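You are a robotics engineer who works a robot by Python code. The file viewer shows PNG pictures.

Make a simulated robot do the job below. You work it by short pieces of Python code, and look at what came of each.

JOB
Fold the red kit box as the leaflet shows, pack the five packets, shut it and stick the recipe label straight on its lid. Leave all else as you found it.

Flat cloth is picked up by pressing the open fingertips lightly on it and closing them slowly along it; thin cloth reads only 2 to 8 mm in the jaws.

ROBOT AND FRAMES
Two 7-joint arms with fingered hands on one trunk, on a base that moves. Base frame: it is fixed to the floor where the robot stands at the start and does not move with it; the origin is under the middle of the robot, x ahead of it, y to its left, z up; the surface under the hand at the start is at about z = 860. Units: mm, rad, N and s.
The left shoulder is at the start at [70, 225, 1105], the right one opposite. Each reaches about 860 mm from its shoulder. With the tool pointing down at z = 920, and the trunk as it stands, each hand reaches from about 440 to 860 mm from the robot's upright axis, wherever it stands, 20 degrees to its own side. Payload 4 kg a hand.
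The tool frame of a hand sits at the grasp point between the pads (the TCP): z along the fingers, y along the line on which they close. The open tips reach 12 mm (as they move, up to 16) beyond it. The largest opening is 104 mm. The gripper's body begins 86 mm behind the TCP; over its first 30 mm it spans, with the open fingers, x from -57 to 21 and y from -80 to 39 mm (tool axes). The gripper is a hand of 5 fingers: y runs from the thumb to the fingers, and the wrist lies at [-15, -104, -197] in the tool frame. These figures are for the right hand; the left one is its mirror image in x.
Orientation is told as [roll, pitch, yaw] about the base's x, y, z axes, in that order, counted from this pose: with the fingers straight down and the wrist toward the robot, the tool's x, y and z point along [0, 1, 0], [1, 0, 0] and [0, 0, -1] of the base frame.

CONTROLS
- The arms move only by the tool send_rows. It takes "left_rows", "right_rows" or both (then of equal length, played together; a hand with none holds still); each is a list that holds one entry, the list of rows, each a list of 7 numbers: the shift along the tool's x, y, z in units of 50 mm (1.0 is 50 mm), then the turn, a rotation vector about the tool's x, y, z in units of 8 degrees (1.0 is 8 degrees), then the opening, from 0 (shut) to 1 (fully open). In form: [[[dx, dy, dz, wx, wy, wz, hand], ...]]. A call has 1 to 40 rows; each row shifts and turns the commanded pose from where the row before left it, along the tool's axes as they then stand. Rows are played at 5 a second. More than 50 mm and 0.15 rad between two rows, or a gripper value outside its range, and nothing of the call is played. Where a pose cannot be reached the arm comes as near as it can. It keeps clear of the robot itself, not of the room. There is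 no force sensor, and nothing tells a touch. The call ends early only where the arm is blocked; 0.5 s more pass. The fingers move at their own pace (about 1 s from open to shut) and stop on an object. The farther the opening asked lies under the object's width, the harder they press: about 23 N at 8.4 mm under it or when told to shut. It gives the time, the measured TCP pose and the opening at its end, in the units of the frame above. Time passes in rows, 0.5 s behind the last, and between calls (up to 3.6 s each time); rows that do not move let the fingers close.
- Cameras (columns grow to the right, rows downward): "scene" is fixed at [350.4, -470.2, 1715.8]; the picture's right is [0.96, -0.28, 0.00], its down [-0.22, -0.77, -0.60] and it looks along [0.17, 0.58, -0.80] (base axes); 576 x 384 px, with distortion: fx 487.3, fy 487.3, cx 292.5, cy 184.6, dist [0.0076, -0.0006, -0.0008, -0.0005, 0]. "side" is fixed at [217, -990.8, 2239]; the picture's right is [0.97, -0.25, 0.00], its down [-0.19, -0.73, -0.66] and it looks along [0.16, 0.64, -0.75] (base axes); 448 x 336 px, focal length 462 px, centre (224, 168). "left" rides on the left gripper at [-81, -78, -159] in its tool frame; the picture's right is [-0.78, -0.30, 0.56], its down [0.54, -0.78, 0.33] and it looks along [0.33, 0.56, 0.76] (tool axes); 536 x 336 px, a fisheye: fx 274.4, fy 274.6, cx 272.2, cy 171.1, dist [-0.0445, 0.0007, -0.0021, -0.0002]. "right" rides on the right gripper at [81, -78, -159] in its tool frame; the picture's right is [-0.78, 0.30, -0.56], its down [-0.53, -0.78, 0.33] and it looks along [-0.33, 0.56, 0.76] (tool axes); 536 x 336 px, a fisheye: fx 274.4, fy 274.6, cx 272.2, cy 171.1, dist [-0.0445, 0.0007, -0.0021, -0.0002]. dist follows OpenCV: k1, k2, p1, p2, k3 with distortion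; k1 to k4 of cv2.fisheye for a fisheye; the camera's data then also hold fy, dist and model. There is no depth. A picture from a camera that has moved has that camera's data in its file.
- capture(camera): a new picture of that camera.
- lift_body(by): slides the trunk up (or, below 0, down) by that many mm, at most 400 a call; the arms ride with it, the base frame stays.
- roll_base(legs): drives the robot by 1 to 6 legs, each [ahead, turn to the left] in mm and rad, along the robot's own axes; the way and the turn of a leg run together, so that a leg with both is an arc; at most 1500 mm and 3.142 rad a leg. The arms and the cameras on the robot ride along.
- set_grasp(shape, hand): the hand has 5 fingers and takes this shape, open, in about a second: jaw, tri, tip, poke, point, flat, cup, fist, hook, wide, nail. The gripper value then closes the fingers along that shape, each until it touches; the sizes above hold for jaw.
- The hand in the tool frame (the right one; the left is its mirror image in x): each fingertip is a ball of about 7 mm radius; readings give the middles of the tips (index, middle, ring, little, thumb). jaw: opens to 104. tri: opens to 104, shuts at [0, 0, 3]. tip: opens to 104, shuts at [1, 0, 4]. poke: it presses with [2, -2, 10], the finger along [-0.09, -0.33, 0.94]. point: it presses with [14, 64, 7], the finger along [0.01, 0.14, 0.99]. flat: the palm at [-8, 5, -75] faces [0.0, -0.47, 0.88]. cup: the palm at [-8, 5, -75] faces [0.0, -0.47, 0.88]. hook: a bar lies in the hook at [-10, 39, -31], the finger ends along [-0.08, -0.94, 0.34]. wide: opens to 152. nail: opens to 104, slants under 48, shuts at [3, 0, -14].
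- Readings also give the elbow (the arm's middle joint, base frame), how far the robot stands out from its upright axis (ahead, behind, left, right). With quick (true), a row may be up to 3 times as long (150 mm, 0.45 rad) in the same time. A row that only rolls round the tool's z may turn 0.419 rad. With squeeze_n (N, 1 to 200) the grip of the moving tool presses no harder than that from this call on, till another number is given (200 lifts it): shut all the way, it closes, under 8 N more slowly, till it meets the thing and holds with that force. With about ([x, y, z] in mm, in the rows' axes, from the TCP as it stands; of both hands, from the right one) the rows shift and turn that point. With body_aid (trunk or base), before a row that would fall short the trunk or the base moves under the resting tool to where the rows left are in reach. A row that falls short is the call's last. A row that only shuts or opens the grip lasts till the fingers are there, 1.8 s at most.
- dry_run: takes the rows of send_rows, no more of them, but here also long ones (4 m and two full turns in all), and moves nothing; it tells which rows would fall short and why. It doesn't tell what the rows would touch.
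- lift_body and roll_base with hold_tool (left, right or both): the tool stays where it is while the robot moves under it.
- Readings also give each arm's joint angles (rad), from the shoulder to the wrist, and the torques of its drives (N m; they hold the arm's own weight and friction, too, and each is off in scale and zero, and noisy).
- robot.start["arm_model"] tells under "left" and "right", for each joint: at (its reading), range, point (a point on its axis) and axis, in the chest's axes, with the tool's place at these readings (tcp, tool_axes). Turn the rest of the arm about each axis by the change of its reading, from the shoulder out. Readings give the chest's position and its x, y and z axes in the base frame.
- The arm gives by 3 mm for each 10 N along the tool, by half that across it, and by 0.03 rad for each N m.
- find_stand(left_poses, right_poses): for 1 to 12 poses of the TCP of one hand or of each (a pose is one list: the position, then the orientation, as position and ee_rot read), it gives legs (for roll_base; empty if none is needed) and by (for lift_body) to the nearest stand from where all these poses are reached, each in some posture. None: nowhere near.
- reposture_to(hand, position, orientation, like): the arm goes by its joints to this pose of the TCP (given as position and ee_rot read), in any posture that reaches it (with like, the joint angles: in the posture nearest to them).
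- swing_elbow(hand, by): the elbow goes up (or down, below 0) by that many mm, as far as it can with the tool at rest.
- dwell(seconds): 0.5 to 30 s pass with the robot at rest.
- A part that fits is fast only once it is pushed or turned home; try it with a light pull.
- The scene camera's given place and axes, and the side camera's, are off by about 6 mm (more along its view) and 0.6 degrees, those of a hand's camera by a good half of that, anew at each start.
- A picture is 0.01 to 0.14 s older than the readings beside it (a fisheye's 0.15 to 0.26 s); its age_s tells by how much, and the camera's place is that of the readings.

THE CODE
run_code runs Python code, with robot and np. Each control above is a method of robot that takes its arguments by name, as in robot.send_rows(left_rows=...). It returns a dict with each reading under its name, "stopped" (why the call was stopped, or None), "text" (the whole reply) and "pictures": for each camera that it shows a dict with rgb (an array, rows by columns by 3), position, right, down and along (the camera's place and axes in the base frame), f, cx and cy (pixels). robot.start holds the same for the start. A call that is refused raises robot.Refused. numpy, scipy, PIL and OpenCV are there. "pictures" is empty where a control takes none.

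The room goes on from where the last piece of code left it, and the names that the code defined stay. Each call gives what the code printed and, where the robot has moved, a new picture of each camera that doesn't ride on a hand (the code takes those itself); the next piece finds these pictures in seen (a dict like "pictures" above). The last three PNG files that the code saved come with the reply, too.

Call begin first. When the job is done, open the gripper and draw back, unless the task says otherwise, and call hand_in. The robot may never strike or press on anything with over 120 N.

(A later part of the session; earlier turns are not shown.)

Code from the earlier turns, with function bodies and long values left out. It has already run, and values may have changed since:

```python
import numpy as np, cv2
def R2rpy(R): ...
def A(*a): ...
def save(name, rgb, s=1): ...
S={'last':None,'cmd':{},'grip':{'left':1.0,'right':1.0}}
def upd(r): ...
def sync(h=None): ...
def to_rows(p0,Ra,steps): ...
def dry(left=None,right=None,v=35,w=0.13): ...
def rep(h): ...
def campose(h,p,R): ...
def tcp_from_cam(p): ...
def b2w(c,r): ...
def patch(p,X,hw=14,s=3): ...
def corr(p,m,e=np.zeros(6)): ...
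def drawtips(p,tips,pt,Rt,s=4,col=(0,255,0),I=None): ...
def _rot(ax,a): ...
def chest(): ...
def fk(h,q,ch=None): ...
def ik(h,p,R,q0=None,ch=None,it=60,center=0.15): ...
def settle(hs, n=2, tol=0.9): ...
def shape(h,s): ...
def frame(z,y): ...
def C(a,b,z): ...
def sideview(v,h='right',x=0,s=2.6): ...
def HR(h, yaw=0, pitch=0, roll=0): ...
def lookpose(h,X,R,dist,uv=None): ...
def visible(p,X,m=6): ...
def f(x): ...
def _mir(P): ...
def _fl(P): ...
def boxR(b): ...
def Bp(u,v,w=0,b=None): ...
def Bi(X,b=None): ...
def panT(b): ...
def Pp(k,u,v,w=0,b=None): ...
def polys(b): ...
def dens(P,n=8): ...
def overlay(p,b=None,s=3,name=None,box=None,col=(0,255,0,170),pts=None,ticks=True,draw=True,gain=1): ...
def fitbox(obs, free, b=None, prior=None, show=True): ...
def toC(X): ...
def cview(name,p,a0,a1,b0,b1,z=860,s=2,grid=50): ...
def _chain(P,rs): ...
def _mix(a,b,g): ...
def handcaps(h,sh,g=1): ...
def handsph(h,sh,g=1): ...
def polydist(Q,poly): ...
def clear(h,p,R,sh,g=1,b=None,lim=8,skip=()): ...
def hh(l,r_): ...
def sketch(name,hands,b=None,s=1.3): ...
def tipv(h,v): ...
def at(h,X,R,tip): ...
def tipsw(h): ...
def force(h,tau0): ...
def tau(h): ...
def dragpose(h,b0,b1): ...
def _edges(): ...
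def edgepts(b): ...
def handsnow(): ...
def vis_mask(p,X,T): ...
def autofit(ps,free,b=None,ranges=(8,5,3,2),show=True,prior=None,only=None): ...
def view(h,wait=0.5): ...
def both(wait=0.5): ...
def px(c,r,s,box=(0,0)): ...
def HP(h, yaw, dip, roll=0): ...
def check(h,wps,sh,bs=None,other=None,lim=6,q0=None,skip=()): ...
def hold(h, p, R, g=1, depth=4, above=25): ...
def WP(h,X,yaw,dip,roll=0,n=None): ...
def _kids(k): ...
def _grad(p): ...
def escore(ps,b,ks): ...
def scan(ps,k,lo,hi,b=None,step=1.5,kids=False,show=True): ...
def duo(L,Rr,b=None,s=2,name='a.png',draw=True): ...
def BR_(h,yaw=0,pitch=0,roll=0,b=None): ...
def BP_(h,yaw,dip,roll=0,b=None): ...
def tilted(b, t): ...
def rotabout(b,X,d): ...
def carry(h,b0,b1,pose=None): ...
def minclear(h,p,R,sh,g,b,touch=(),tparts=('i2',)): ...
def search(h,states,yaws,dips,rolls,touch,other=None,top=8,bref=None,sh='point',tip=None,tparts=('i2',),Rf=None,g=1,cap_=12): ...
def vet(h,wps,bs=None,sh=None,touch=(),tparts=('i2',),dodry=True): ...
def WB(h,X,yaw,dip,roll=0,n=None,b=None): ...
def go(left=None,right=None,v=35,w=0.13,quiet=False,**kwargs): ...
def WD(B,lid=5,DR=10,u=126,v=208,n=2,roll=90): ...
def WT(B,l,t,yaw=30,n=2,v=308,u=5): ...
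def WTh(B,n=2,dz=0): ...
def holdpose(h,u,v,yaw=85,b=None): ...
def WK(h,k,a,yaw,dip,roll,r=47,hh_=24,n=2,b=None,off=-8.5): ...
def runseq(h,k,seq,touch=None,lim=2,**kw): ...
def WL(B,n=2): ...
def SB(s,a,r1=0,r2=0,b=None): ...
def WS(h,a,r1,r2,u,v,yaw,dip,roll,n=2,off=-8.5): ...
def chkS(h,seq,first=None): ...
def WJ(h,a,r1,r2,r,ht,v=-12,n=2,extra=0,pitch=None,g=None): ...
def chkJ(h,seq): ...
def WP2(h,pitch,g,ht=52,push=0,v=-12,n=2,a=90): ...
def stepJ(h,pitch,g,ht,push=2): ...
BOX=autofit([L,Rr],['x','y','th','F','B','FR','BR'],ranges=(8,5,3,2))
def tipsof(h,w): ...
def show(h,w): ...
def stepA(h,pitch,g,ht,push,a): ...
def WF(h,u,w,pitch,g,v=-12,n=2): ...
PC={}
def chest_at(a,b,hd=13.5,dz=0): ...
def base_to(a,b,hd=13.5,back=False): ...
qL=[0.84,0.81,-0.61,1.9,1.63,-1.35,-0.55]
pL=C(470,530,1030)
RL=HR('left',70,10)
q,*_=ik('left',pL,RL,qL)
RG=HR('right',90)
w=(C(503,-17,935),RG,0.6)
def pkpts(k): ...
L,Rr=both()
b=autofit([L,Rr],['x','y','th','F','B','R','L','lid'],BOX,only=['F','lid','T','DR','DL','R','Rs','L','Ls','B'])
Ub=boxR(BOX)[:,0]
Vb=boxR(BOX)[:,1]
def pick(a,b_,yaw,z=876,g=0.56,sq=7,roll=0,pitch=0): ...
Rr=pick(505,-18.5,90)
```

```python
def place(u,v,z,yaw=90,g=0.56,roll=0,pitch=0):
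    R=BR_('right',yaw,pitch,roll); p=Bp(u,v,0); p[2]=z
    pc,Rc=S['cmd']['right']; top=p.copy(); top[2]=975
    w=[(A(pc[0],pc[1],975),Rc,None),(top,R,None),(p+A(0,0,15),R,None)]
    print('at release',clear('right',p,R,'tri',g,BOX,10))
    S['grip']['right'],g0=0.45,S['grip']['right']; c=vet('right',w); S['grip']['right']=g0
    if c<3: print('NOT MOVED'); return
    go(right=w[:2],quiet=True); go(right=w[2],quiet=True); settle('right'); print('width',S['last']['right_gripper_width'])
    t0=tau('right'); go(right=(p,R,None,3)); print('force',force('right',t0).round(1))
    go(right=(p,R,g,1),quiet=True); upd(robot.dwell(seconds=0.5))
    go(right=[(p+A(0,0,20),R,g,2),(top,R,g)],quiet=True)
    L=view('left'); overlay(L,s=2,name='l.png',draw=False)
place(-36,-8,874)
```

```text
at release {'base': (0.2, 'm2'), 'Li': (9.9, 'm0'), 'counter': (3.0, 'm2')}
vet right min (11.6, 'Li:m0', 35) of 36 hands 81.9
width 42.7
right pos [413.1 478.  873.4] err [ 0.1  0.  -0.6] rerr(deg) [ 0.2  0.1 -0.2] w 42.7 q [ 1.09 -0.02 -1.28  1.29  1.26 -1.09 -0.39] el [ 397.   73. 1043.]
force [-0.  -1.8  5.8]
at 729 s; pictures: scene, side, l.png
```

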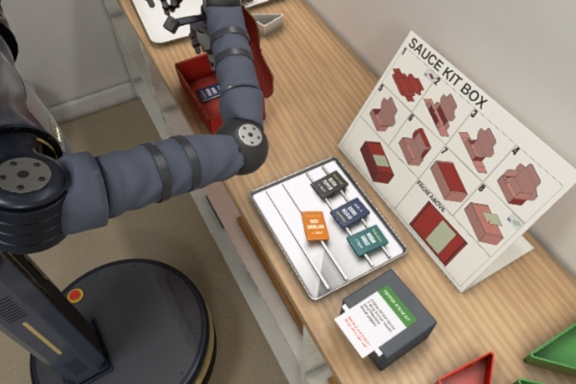

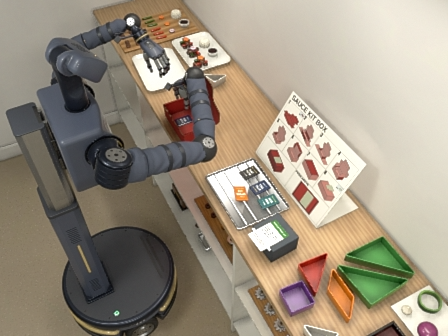

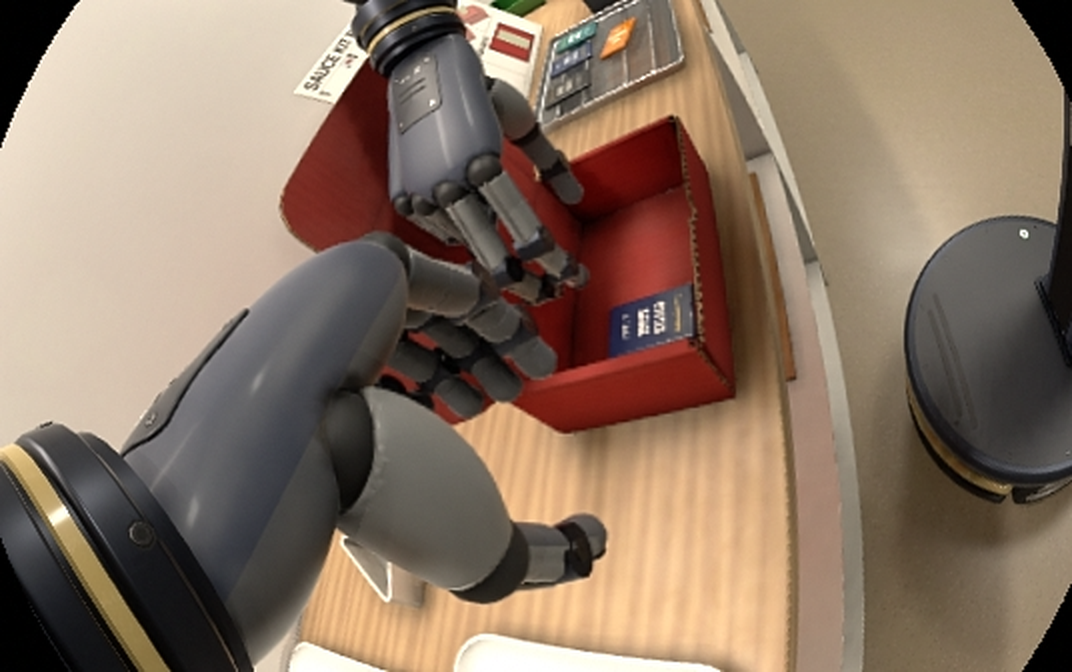

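```python
def refit(ps,free=('x','y','th','F','B','lid'),only=('F','lid','T','DR','DL','R','Rs','L','Ls','B'),**kw):
    global Ub,Vb
    b=autofit(ps,list(free),BOX,only=list(only),**kw); BOX.update({k:b[k] for k in free}); Ub=boxR(BOX)[:,0]; Vb=boxR(BOX)[:,1]; return b
L,Rr=both(0); refit([L,Rr]); overlay(Rr,s=2,name='c.png',gain=1.3,pts=[Bp(-36+i*22.5,-8+j*35,7) for i in(-1,1) for j in(-1,1)])
def hover(a,b_,yaw,z=935,g=0.56,roll=0,pitch=0):
    R=HR('right',yaw,pitch,roll); pc,Rc=S['cmd']['right']
    w=[(C(515,120,975),HR('right',90),g),(C(a,b_,z),R,g)]
    if vet('right',w)<5: print('NOT MOVED'); return
    go(right=w); Rr=view('right'); return Rr
Rr=hover(605,-27,93); overlay(Rr,s=2,name='r.png',pts=np.vstack([pkpts(k) for k in ('or','bk','oy2','gr')]),gain=1.2)
```

```text
fit {'x': 429.7, 'y': 446.9, 'th': 13.4, 'F': 88.3, 'B': 86.1, 'lid': 3.0} n {'F': 115, 'B': 21, 'lid': 0} med 0.23 C [522.1 334.3 862. ]
vet right min (24.3, 'lid:palm', 9) of 29 hands 92.2
right pos [595.3 114.2 932.6] err [ 0.7 -0.8 -2.4] rerr(deg) [ 0.2  0.5 -0.3] w 58.6 q [ 1.08  0.74 -0.95  1.35  1.75 -1.46 -1.11] el [ 397. -169. 1082.]
at 733 s; pictures: scene, side, c.png, r.png
```

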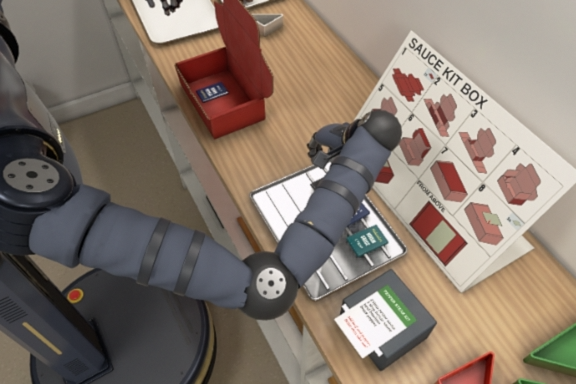

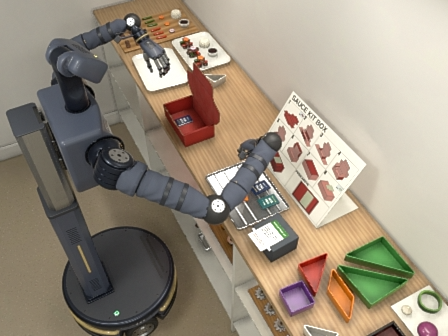

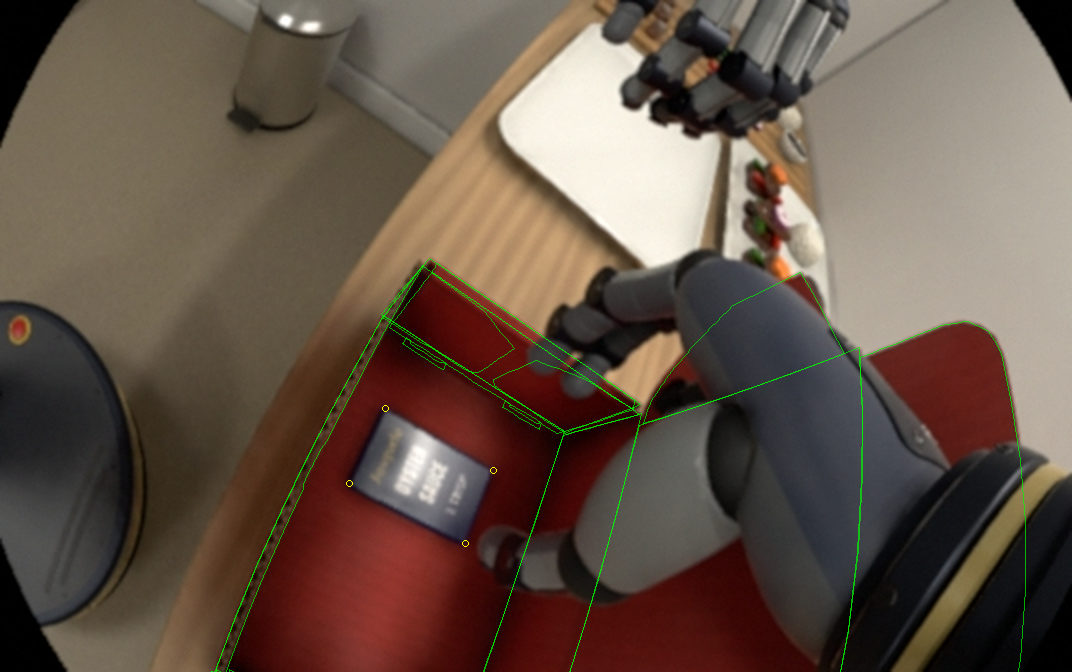

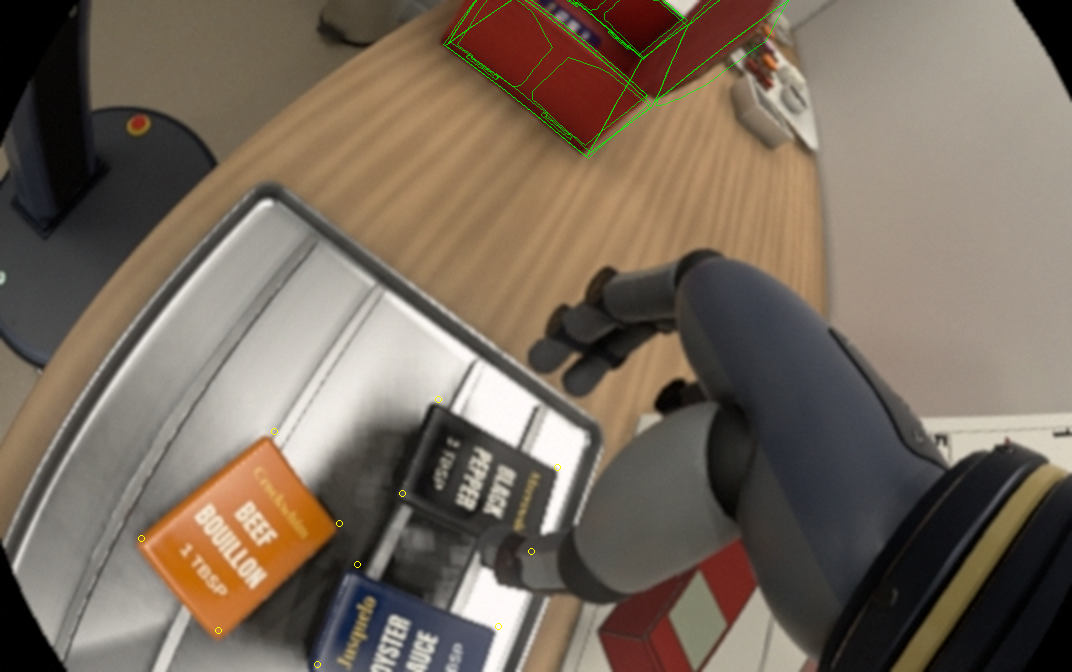

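```python
Rr=pick(605,-28.5,93)
if 38<S['last']['right_gripper_width']<48:
    place(36,-11,874.5)
    L,Rr=both(0); refit([L,Rr]); overlay(Rr,s=2,name='c.png',gain=1.3)
```

```text
right pos [592.2 113.8 881.9] err [-2.7  0.3  5.9] rerr(deg) [ 0.5  0.5 -0.2] w 58.4 q [ 1.    0.73 -0.95  1.31  1.72 -1.4  -1.19] el [ 391. -170. 1062.]
force [ 0.1 -0.4  7.1] [[592.3, 7.9, 877.7], [609.6, 8.6, 878.0], [604.3, -65.6, 878.1]]
width 42.0 [[591.6, 2.3, 879.0], [610.4, 0.2, 878.3], [603.4, -57.9, 878.7]]
width 43.0
at release {'base': (0.7, 'm2'), 'counter': (3.5, 'm2')}
vet right min (-7.5, 'DR:l0', 17) of 33 hands 146.4
NOT MOVED
fit {'x': 429.1, 'y': 447.3, 'th': 13.6, 'F': 88.6, 'B': 91.0, 'lid': -3.2} n {'F': 60, 'B': 30, 'lid': 0} med 0.22 C [521.6 334.8 862. ]
at 740 s; pictures: scene, side, r.png, c.png
```

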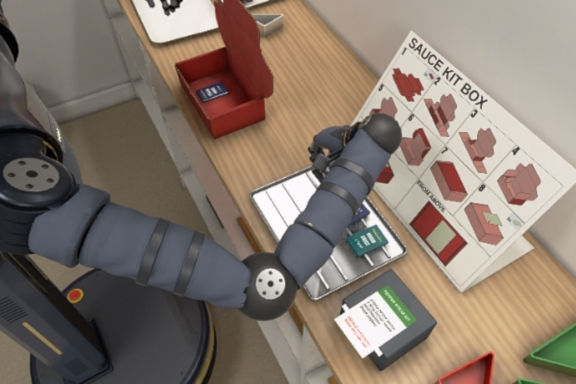

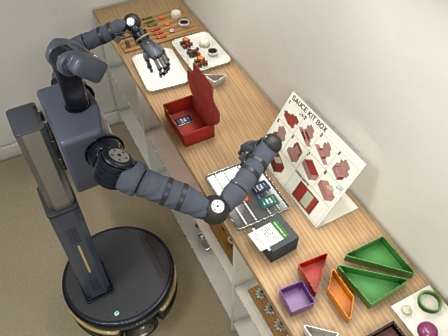

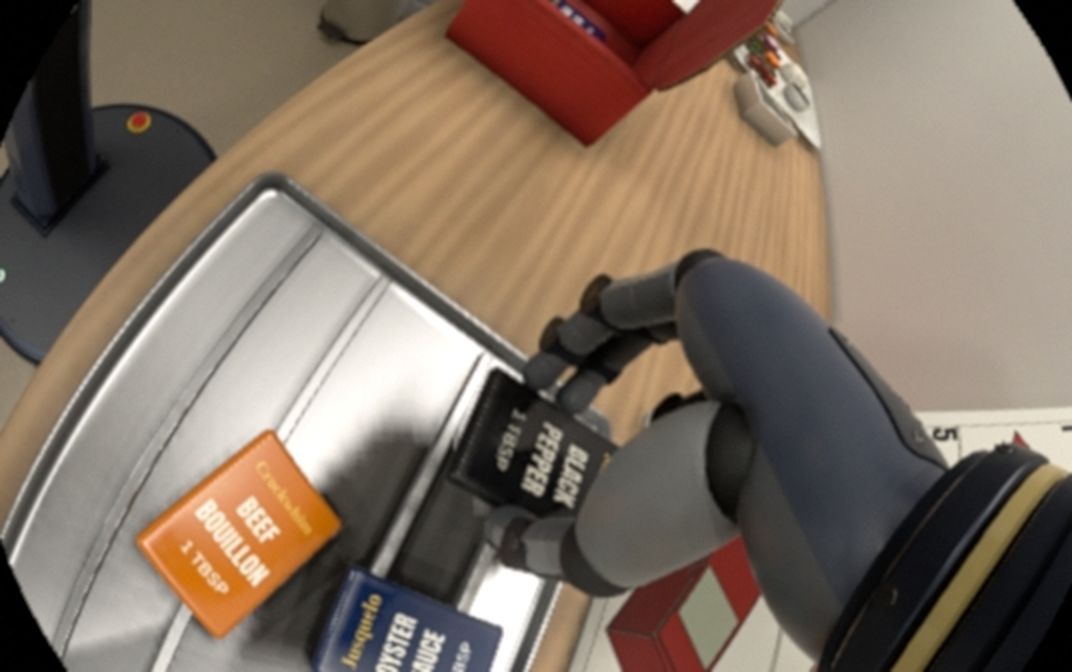

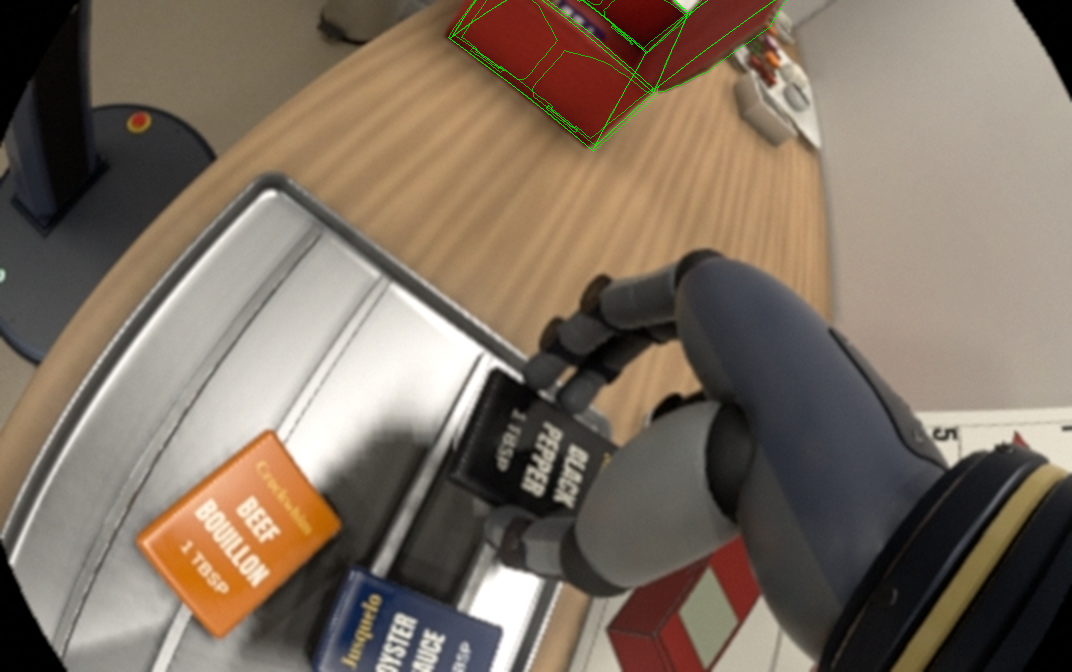

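```python
def place(u,v,z,yaw=90,g=0.56,roll=0,pitch=0):
    R=BR_('right',yaw,pitch,roll); p=Bp(u,v,0); p[2]=z
    pc,Rc=S['cmd']['right']; top=p.copy(); top[2]=975
    w=[(A(pc[0],pc[1],950),Rc,None),(C(505,90,975),R,None),(top,R,None),(p+A(0,0,15),R,None)]
    print('at release',clear('right',p,R,'tri',g,BOX,10))
    S['grip']['right'],g0=0.45,S['grip']['right']; c=vet('right',w); S['grip']['right']=g0
    if c<3: print('NOT MOVED'); return
    go(right=w[:3],quiet=True,v=28); go(right=w[3],quiet=True); settle('right'); print('width',S['last']['right_gripper_width'])
    t0=tau('right'); go(right=(p,R,None,3)); print('force',force('right',t0).round(1))
    go(right=(p,R,g,1),quiet=True); upd(robot.dwell(seconds=0.5))
    go(right=[(p+A(0,0,20),R,g,2),(top,R,g)],quiet=True)
    L,Rr=both(); refit([L,Rr]); overlay(L,s=2,name='l.png',draw=False); overlay(Rr,s=2,name='c.png',gain=1.3)
place(36,-11,875)
```

```text
at release {'base': (1.2, 'm2'), 'counter': (4.0, 'm2')}
vet right min (12.0, 'Ri:t0', 32) of 33 hands 145.8
width 42.3
right pos [428.1 409.9 875.9] err [1.3 0.2 0.9] rerr(deg) [-0.1  0.2  0.1] w 42.7 q [ 1.05  0.18 -1.24  1.49  1.28 -1.13 -0.41] el [ 410.    9. 1036.]
force [ 1.   0.6 -0.4]
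fit {'x': 430.4, 'y': 446.1, 'th': 13.6, 'F': 87.2, 'B': 88.7, 'lid': 0.1} n {'F': 116, 'B': 29, 'lid': 0} med 0.26 C [522.6 333.3 862. ]
at 752 s; pictures: scene, side, l.png, c.png
```

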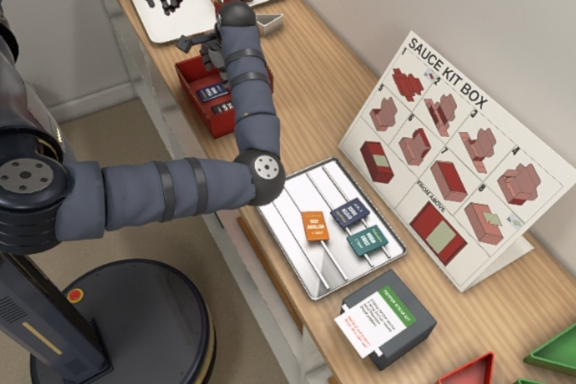

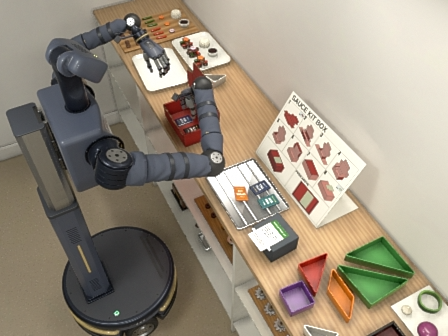

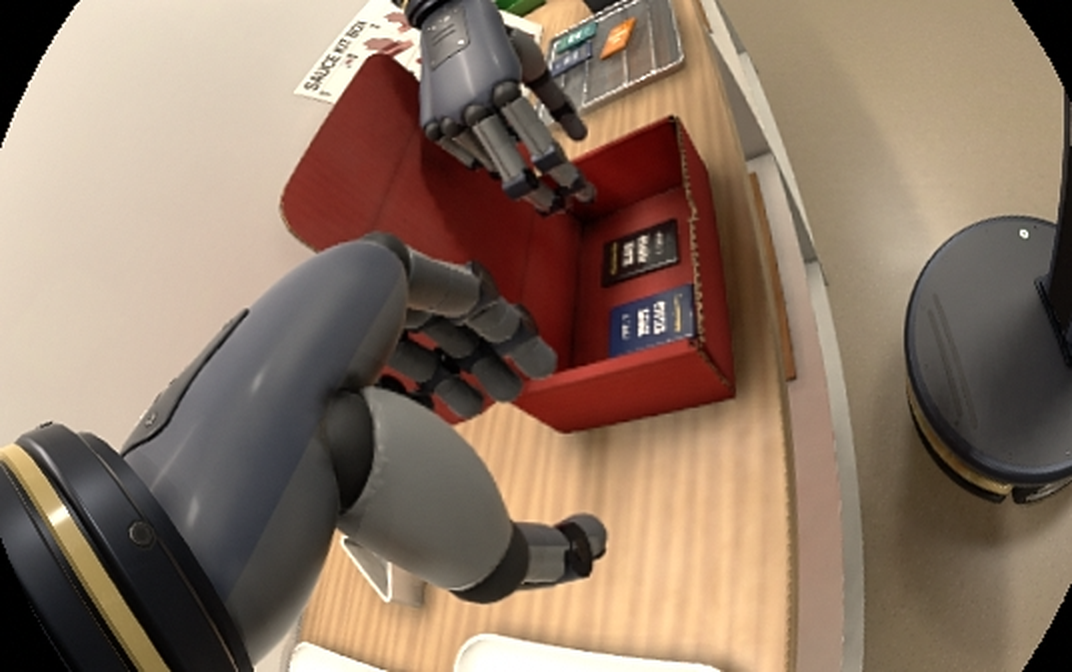

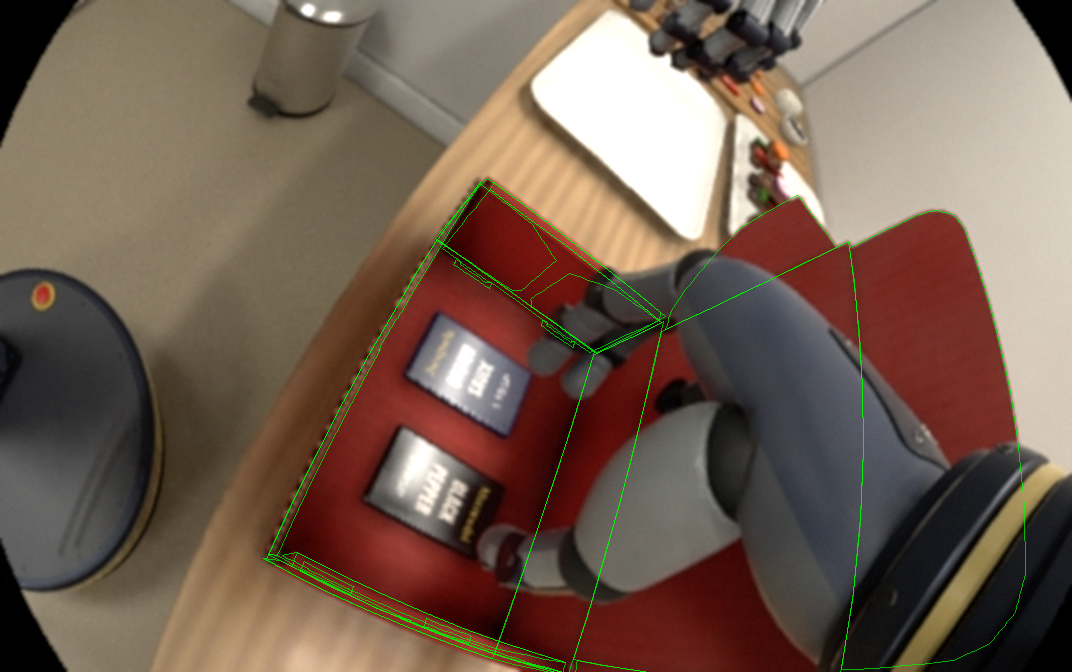

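```python
Rr=hover(600,-105,92,z=945)
im=np.hstack([cview(None,Rr,480,670,-230,-40,z=z,s=3,grid=25) for z in (869,878)]); save('c.png',im)
```

```text
vet right min (24.3, 'DR:l0', 8) of 29 hands 157.1
right pos [610.   39.6 943.1] err [ 2.1  1.6 -1.9] rerr(deg) [ 0.2  0.5 -0.1] w 59.1 q [ 1.09  0.85 -0.91  1.28  1.81 -1.55 -1.24] el [ 382. -202. 1097.]
at 756 s; pictures: scene, side, c.png
```

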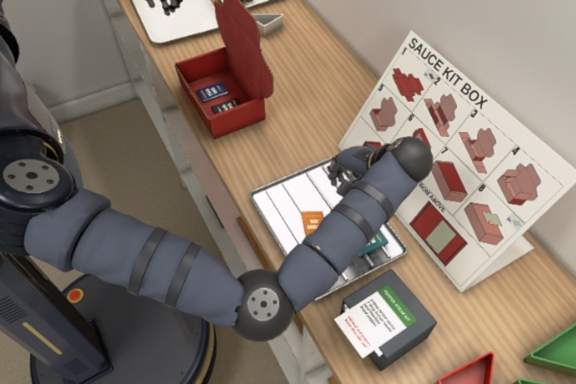

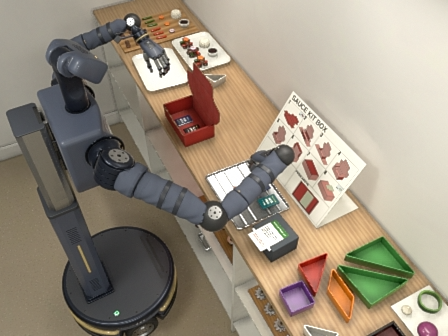

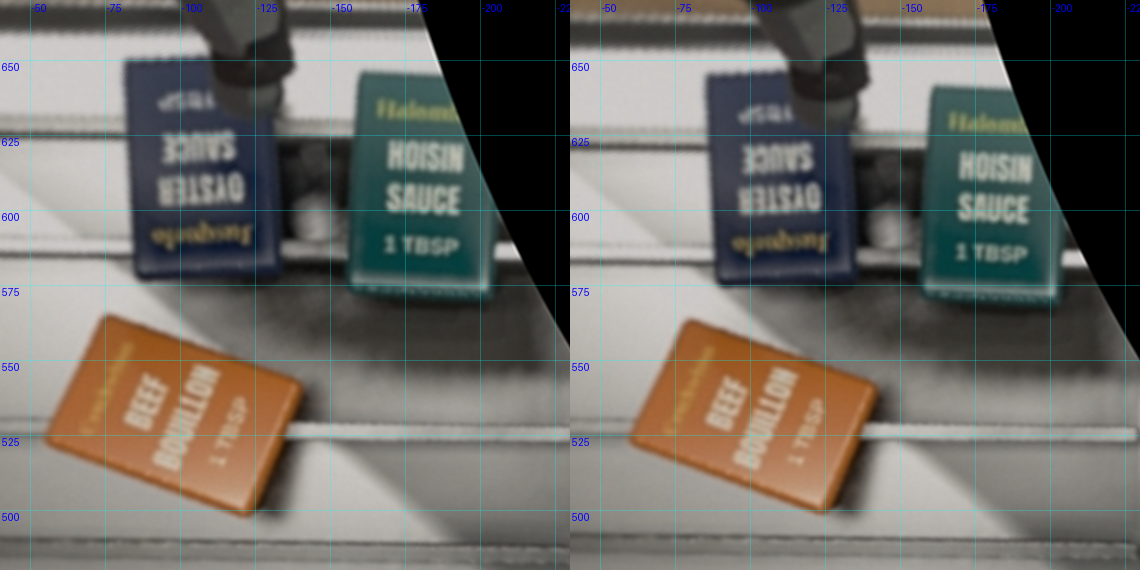

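```python
def pick(a,b_,yaw,z=876,g=0.56,sq=7,roll=0,pitch=0):
    R=HR('right',yaw,pitch,roll); p=C(a,b_,z)
    go(right=(p+A(0,0,30),R,g),quiet=True); go(right=(p+A(0,0,15),R,g,2),quiet=True); settle('right',tol=0.6)
    t0=tau('right'); go(right=(p,R,g,3),quiet=True); settle('right',n=1,tol=1); rep('right'); print('force',force('right',t0).round(1),toC(tipsw('right'))[[0,1,4]].round(1).tolist())
    go(right=(p,R,0.25,1),squeeze_n=sq,quiet=True); upd(robot.dwell(seconds=0.5)); print('width',S['last']['right_gripper_width'],toC(tipsw('right'))[[0,1,4]].round(1).tolist())
    go(right=[(p+A(0,0,16),R,0.25,2),(p+A(0,0,50),R,0.25,2)],quiet=True); print('width',S['last']['right_gripper_width'])
    Rr=view('right'); overlay(Rr,s=2,name='r.png',draw=False,gain=1.2); return Rr
Rr=pick(607.5,-110,92.5,g=0.54)
if 40<S['last']['right_gripper_width']<48: place(-35,-10,877.5)
```

```text
right pos [616.5  33.2 876.8] err [ 0.1 -1.7  0.8] rerr(deg) [ 0.1  0.4 -0.1] w 56.7 q [ 1.    0.82 -0.92  1.18  1.77 -1.48 -1.37] el [ 383. -192. 1071.]
force [ 1.   0.6 -0.1] [[595.6, -76.8, 873.3], [615.2, -75.8, 872.5], [607.9, -148.7, 874.2]]
width 43.2 [[597.0, -84.4, 873.0], [614.7, -83.3, 872.7], [608.1, -141.7, 873.1]]
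width 43.2
at release {'base': (3.7, 'm2'), 'counter': (6.5, 'm2')}
vet right min (12.6, 'Li:m0', 42) of 43 hands 81.7
width 43.0
right pos [410.8 479.  877.1] err [-1.7  1.3 -0.4] rerr(deg) [ 0.   0.2 -0.1] w 43.0 q [ 1.09 -0.02 -1.28  1.29  1.26 -1.09 -0.39] el [ 401.   74. 1045.]
force [ 0.7  0.3 -0.2]
fit {'x': 429.5, 'y': 448.4, 'th': 13.2, 'F': 87.9, 'B': 86.5, 'lid': 2.9} n {'F': 115, 'B': 15, 'lid': 0} med 0.22 C [522.3 335.7 862. ]
at 775 s; pictures: scene, side, r.png, l.png, c.png
```

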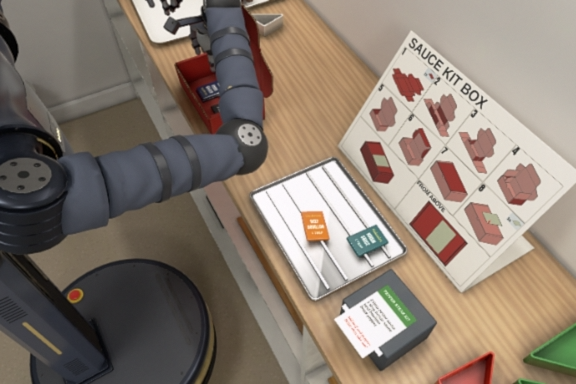

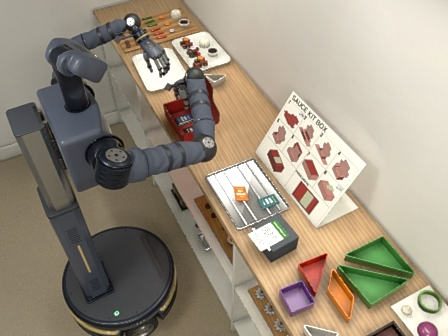

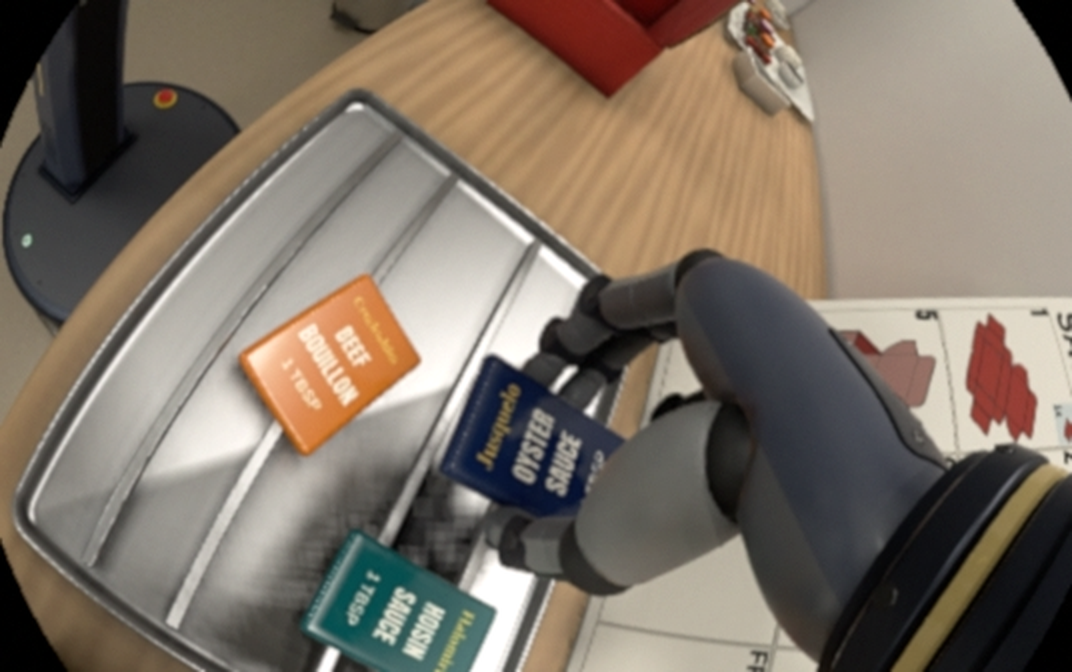

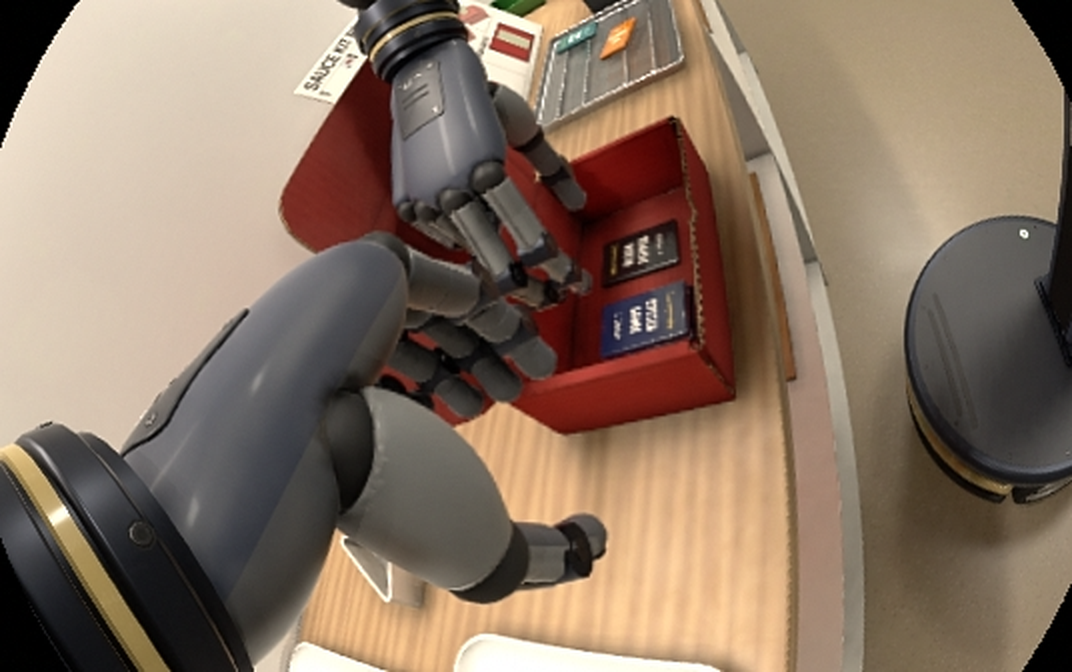

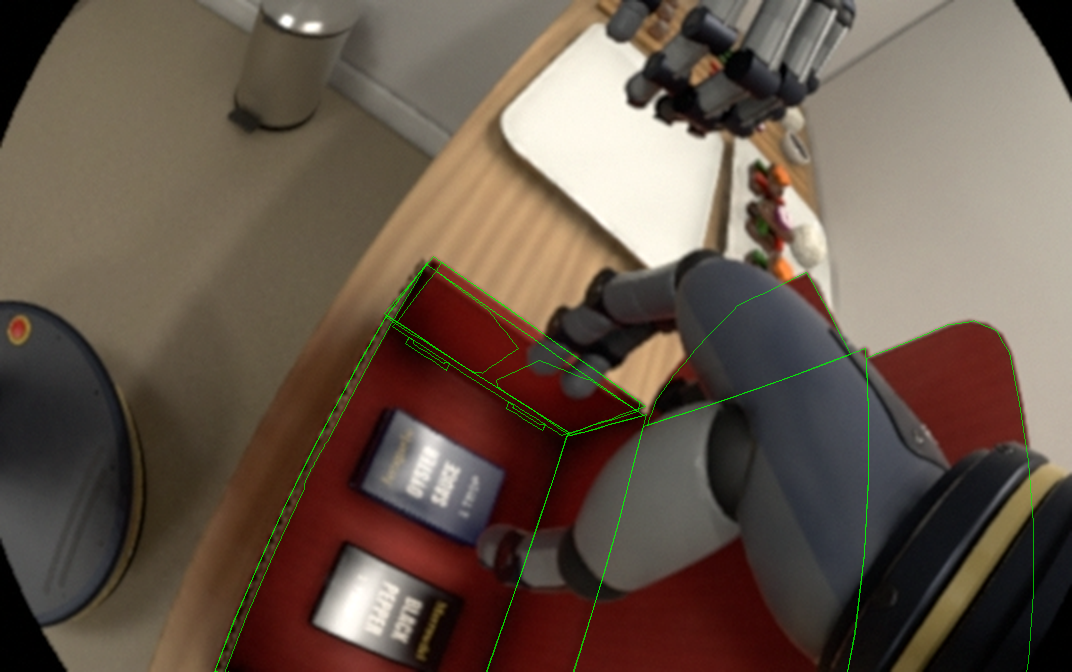

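```python
Rr=hover(603,-175,87,z=940,g=0.54)
cview('b.png',Rr,480,670,-250,-60,z=878,s=3,grid=25)
Rr=pick(607,-180.5,87,g=0.54)
if 40<S['last']['right_gripper_width']<48: place(37,-5,878)
```

```text
vet right min (23.4, 'lid:palm', 8) of 38 hands 92.0
right pos [628.6 -30.4 939.8] err [ 1.4 -1.  -0.2] rerr(deg) [ 0.   0.4 -0.1] w 57.1 q [ 1.08  0.93 -0.88  1.17  1.83 -1.57 -1.34] el [ 373. -223. 1102.]
right pos [631.4 -33.  876.6] err [-1.   0.8  0.6] rerr(deg) [0.1 0.2 0.1] w 56.5 q [ 0.98  0.89 -0.88  1.08  1.8  -1.49 -1.45] el [ 368. -216. 1079.]
force [-0.   0.1  4.1] [[600.8, -143.9, 872.8], [616.9, -144.1, 873.1], [604.8, -215.4, 873.5]]
width 43.6 [[599.6, -150.1, 871.8], [616.2, -151.4, 871.9], [605.3, -210.0, 873.7]]
width 43.6
at release {'base': (4.2, 'm2'), 'Rs': (9.9, 't0'), 'Ri': (9.5, 't0'), 'counter': (7.0, 'm2')}
vet right min (11.9, 'Ri:t0', 41) of 42 hands 147.4
width 43.6
right pos [432.7 413.2 877. ] err [-0.4  2.  -1. ] rerr(deg) [ 0.3  0.2 -0.2] w 43.6 q [ 1.05  0.18 -1.23  1.47  1.28 -1.12 -0.41] el [ 407.   12. 1035.]
force [-0.2  0.   0.7]
fit {'x': 431.2, 'y': 446.9, 'th': 13.4, 'F': 85.9, 'B': 91.0, 'lid': -2.6} n {'F': 120, 'B': 30, 'lid': 0} med 0.31 C [523.6 333.9 862. ]
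at 799 s; pictures: scene, side, r.png, l.png, c.png
```

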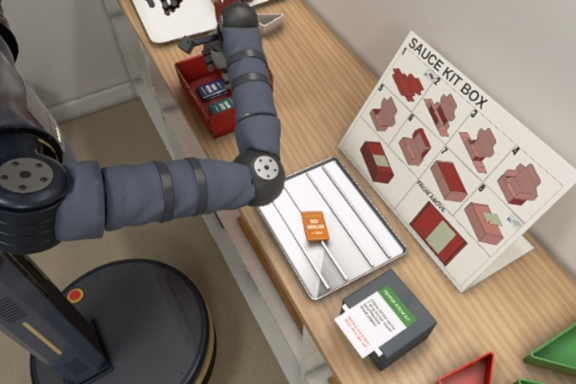

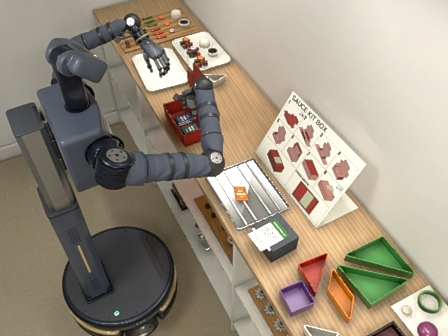

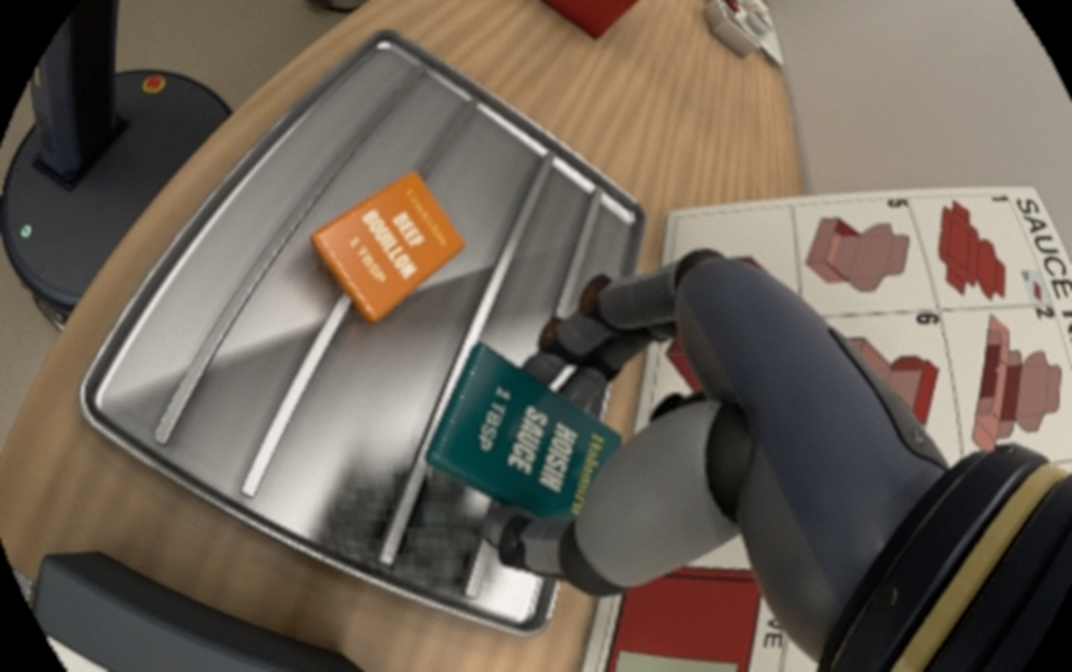

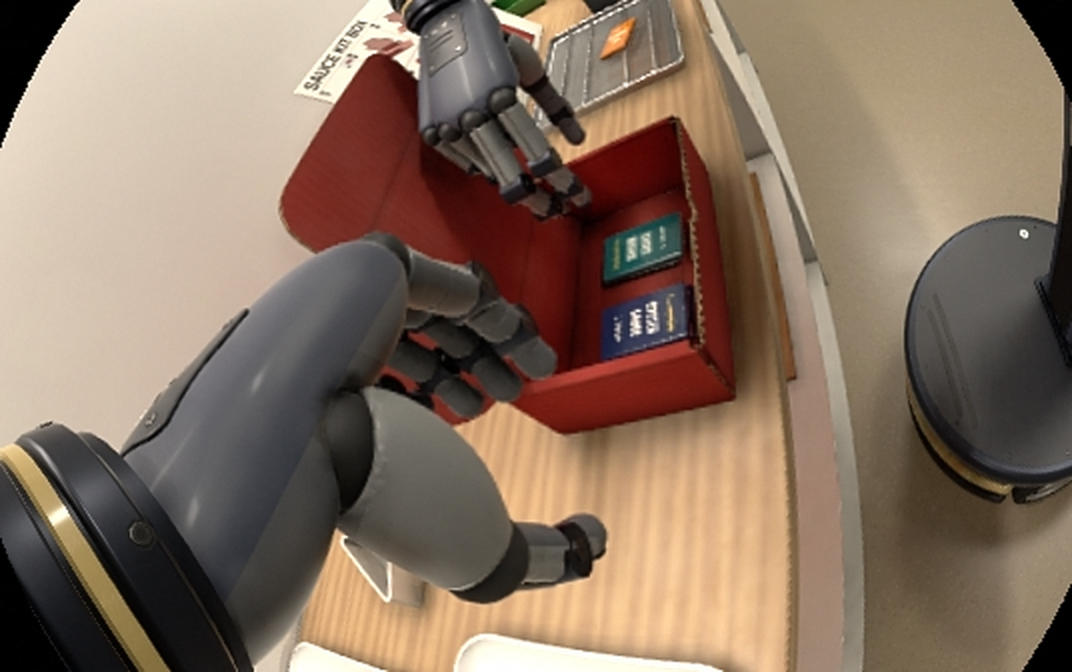

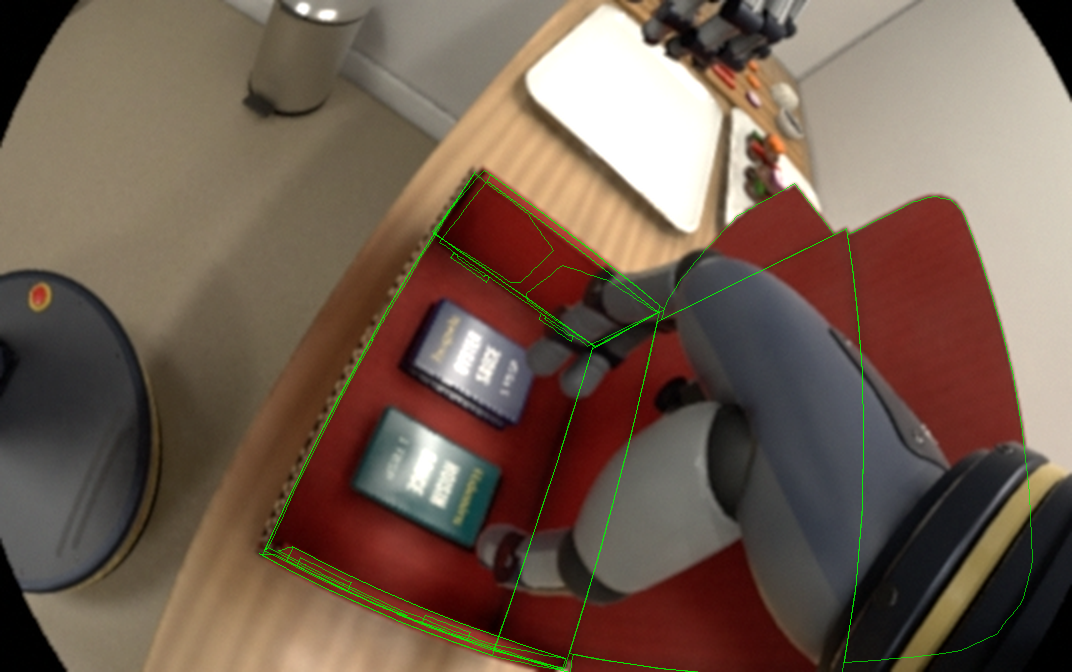

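```python
Rr=hover(531.5,-101,70,z=935,g=0.8,pitch=-3)
overlay(Rr,s=2,name='c.png',pts=pkpts('or'),gain=1.2)
R=HR('right',70,-3); p=C(531.5,-101,876.8)
go(right=(p+A(0,0,28),R,0.8),quiet=True); print(S['last']['right_fingertips'])
print(toC(p+np.array(S['last']['right_fingertips'])@R.T).round(1))
```

```text
vet right min (18.9, 'lid:palm', 0) of 28 hands 158.4
right pos [541.7  27.  933.3] err [ 1.3  1.1 -1.7] rerr(deg) [ 0.   0.2 -0.1] w 83.7 q [ 0.89  1.14 -0.88  1.79  1.7  -1.21 -0.7 ] el [ 317. -277. 1105.]
[[9.0, 47.8, 2.9], [-7.6, 48.6, 4.4], [-25.1, -7.1, -55.0], [-37.0, -8.0, -62.3], [0.2, -50.0, 2.3]]
[[ 539.3  -53.2  871.4]
 [ 555.2  -58.2  869.9]
 [ 553.6 -113.5  932.1]
 [ 564.7 -118.1  939.4]
 [ 514.2 -148.   877.1]]
at 803 s; pictures: scene, side, c.png
```

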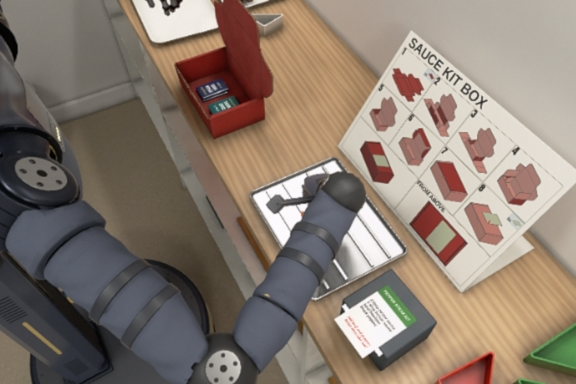

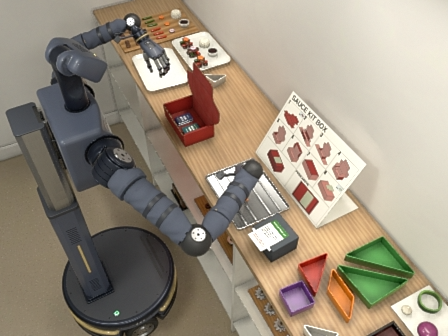

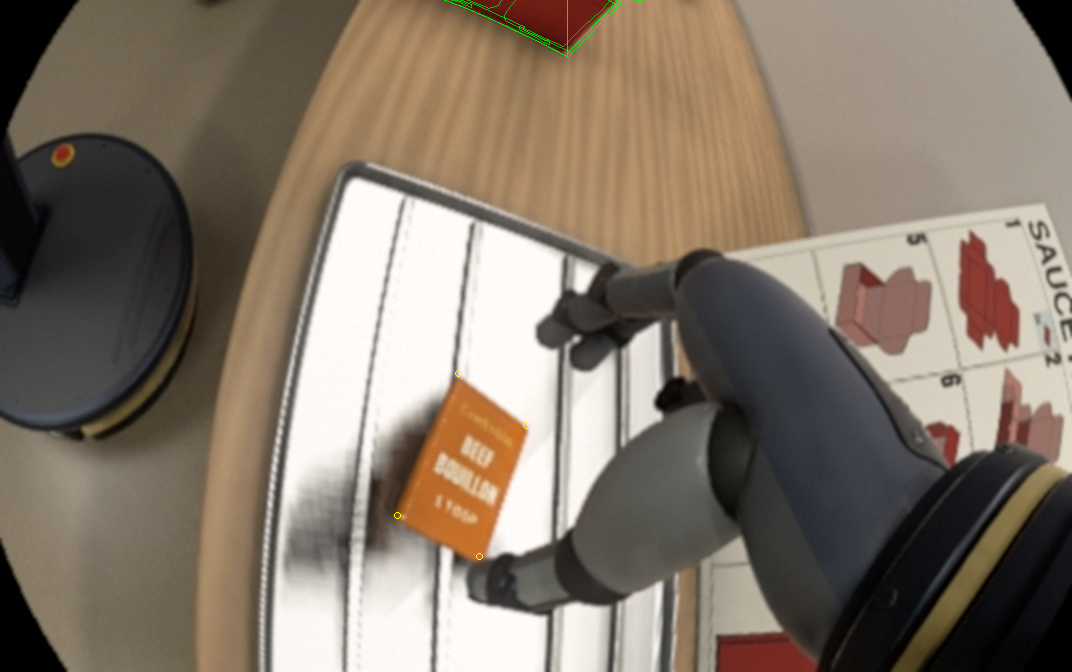

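```python
Rr=pick(531.5,-101.3,70,z=877,g=0.8,pitch=-2.5)
if 62<S['last']['right_gripper_width']<73: place(0,-6,888.5,g=0.8,pitch=-1)
```

```text
right pos [540.5  26.2 878. ] err [0.  0.6 1. ] rerr(deg) [ 0.2 -0.  -0.2] w 83.7 q [ 0.78  1.12 -0.9   1.75  1.66 -1.1  -0.78] el [ 309. -277. 1091.]
force [2.7 2.  1.1] [[539.7, -52.9, 873.2], [555.5, -57.9, 871.7], [514.2, -147.6, 877.7]]
width 67.5 [[536.7, -58.8, 871.8], [552.7, -65.5, 872.1], [516.0, -140.7, 876.1]]
width 67.5
at release {}
vet right min (14.5, 'T:wrist', 36) of 37 hands 114.2
width 67.5
right pos [424.7 446.7 890. ] err [-0.6  1.2  1.5] rerr(deg) [ 0.1  0.1 -0.1] w 67.4 q [ 1.1   0.07 -1.24  1.38  1.27 -1.15 -0.38] el [ 408.   50. 1046.]
force [0.3 0.8 0.4]
fit {'x': 430.1, 'y': 448.4, 'th': 13.2, 'F': 86.6, 'B': 89.5, 'lid': -0.8} n {'F': 120, 'B': 25, 'lid': 0} med 0.23 C [522.9 335.7 862. ]
at 821 s; pictures: scene, side, r.png, l.png, c.png
```

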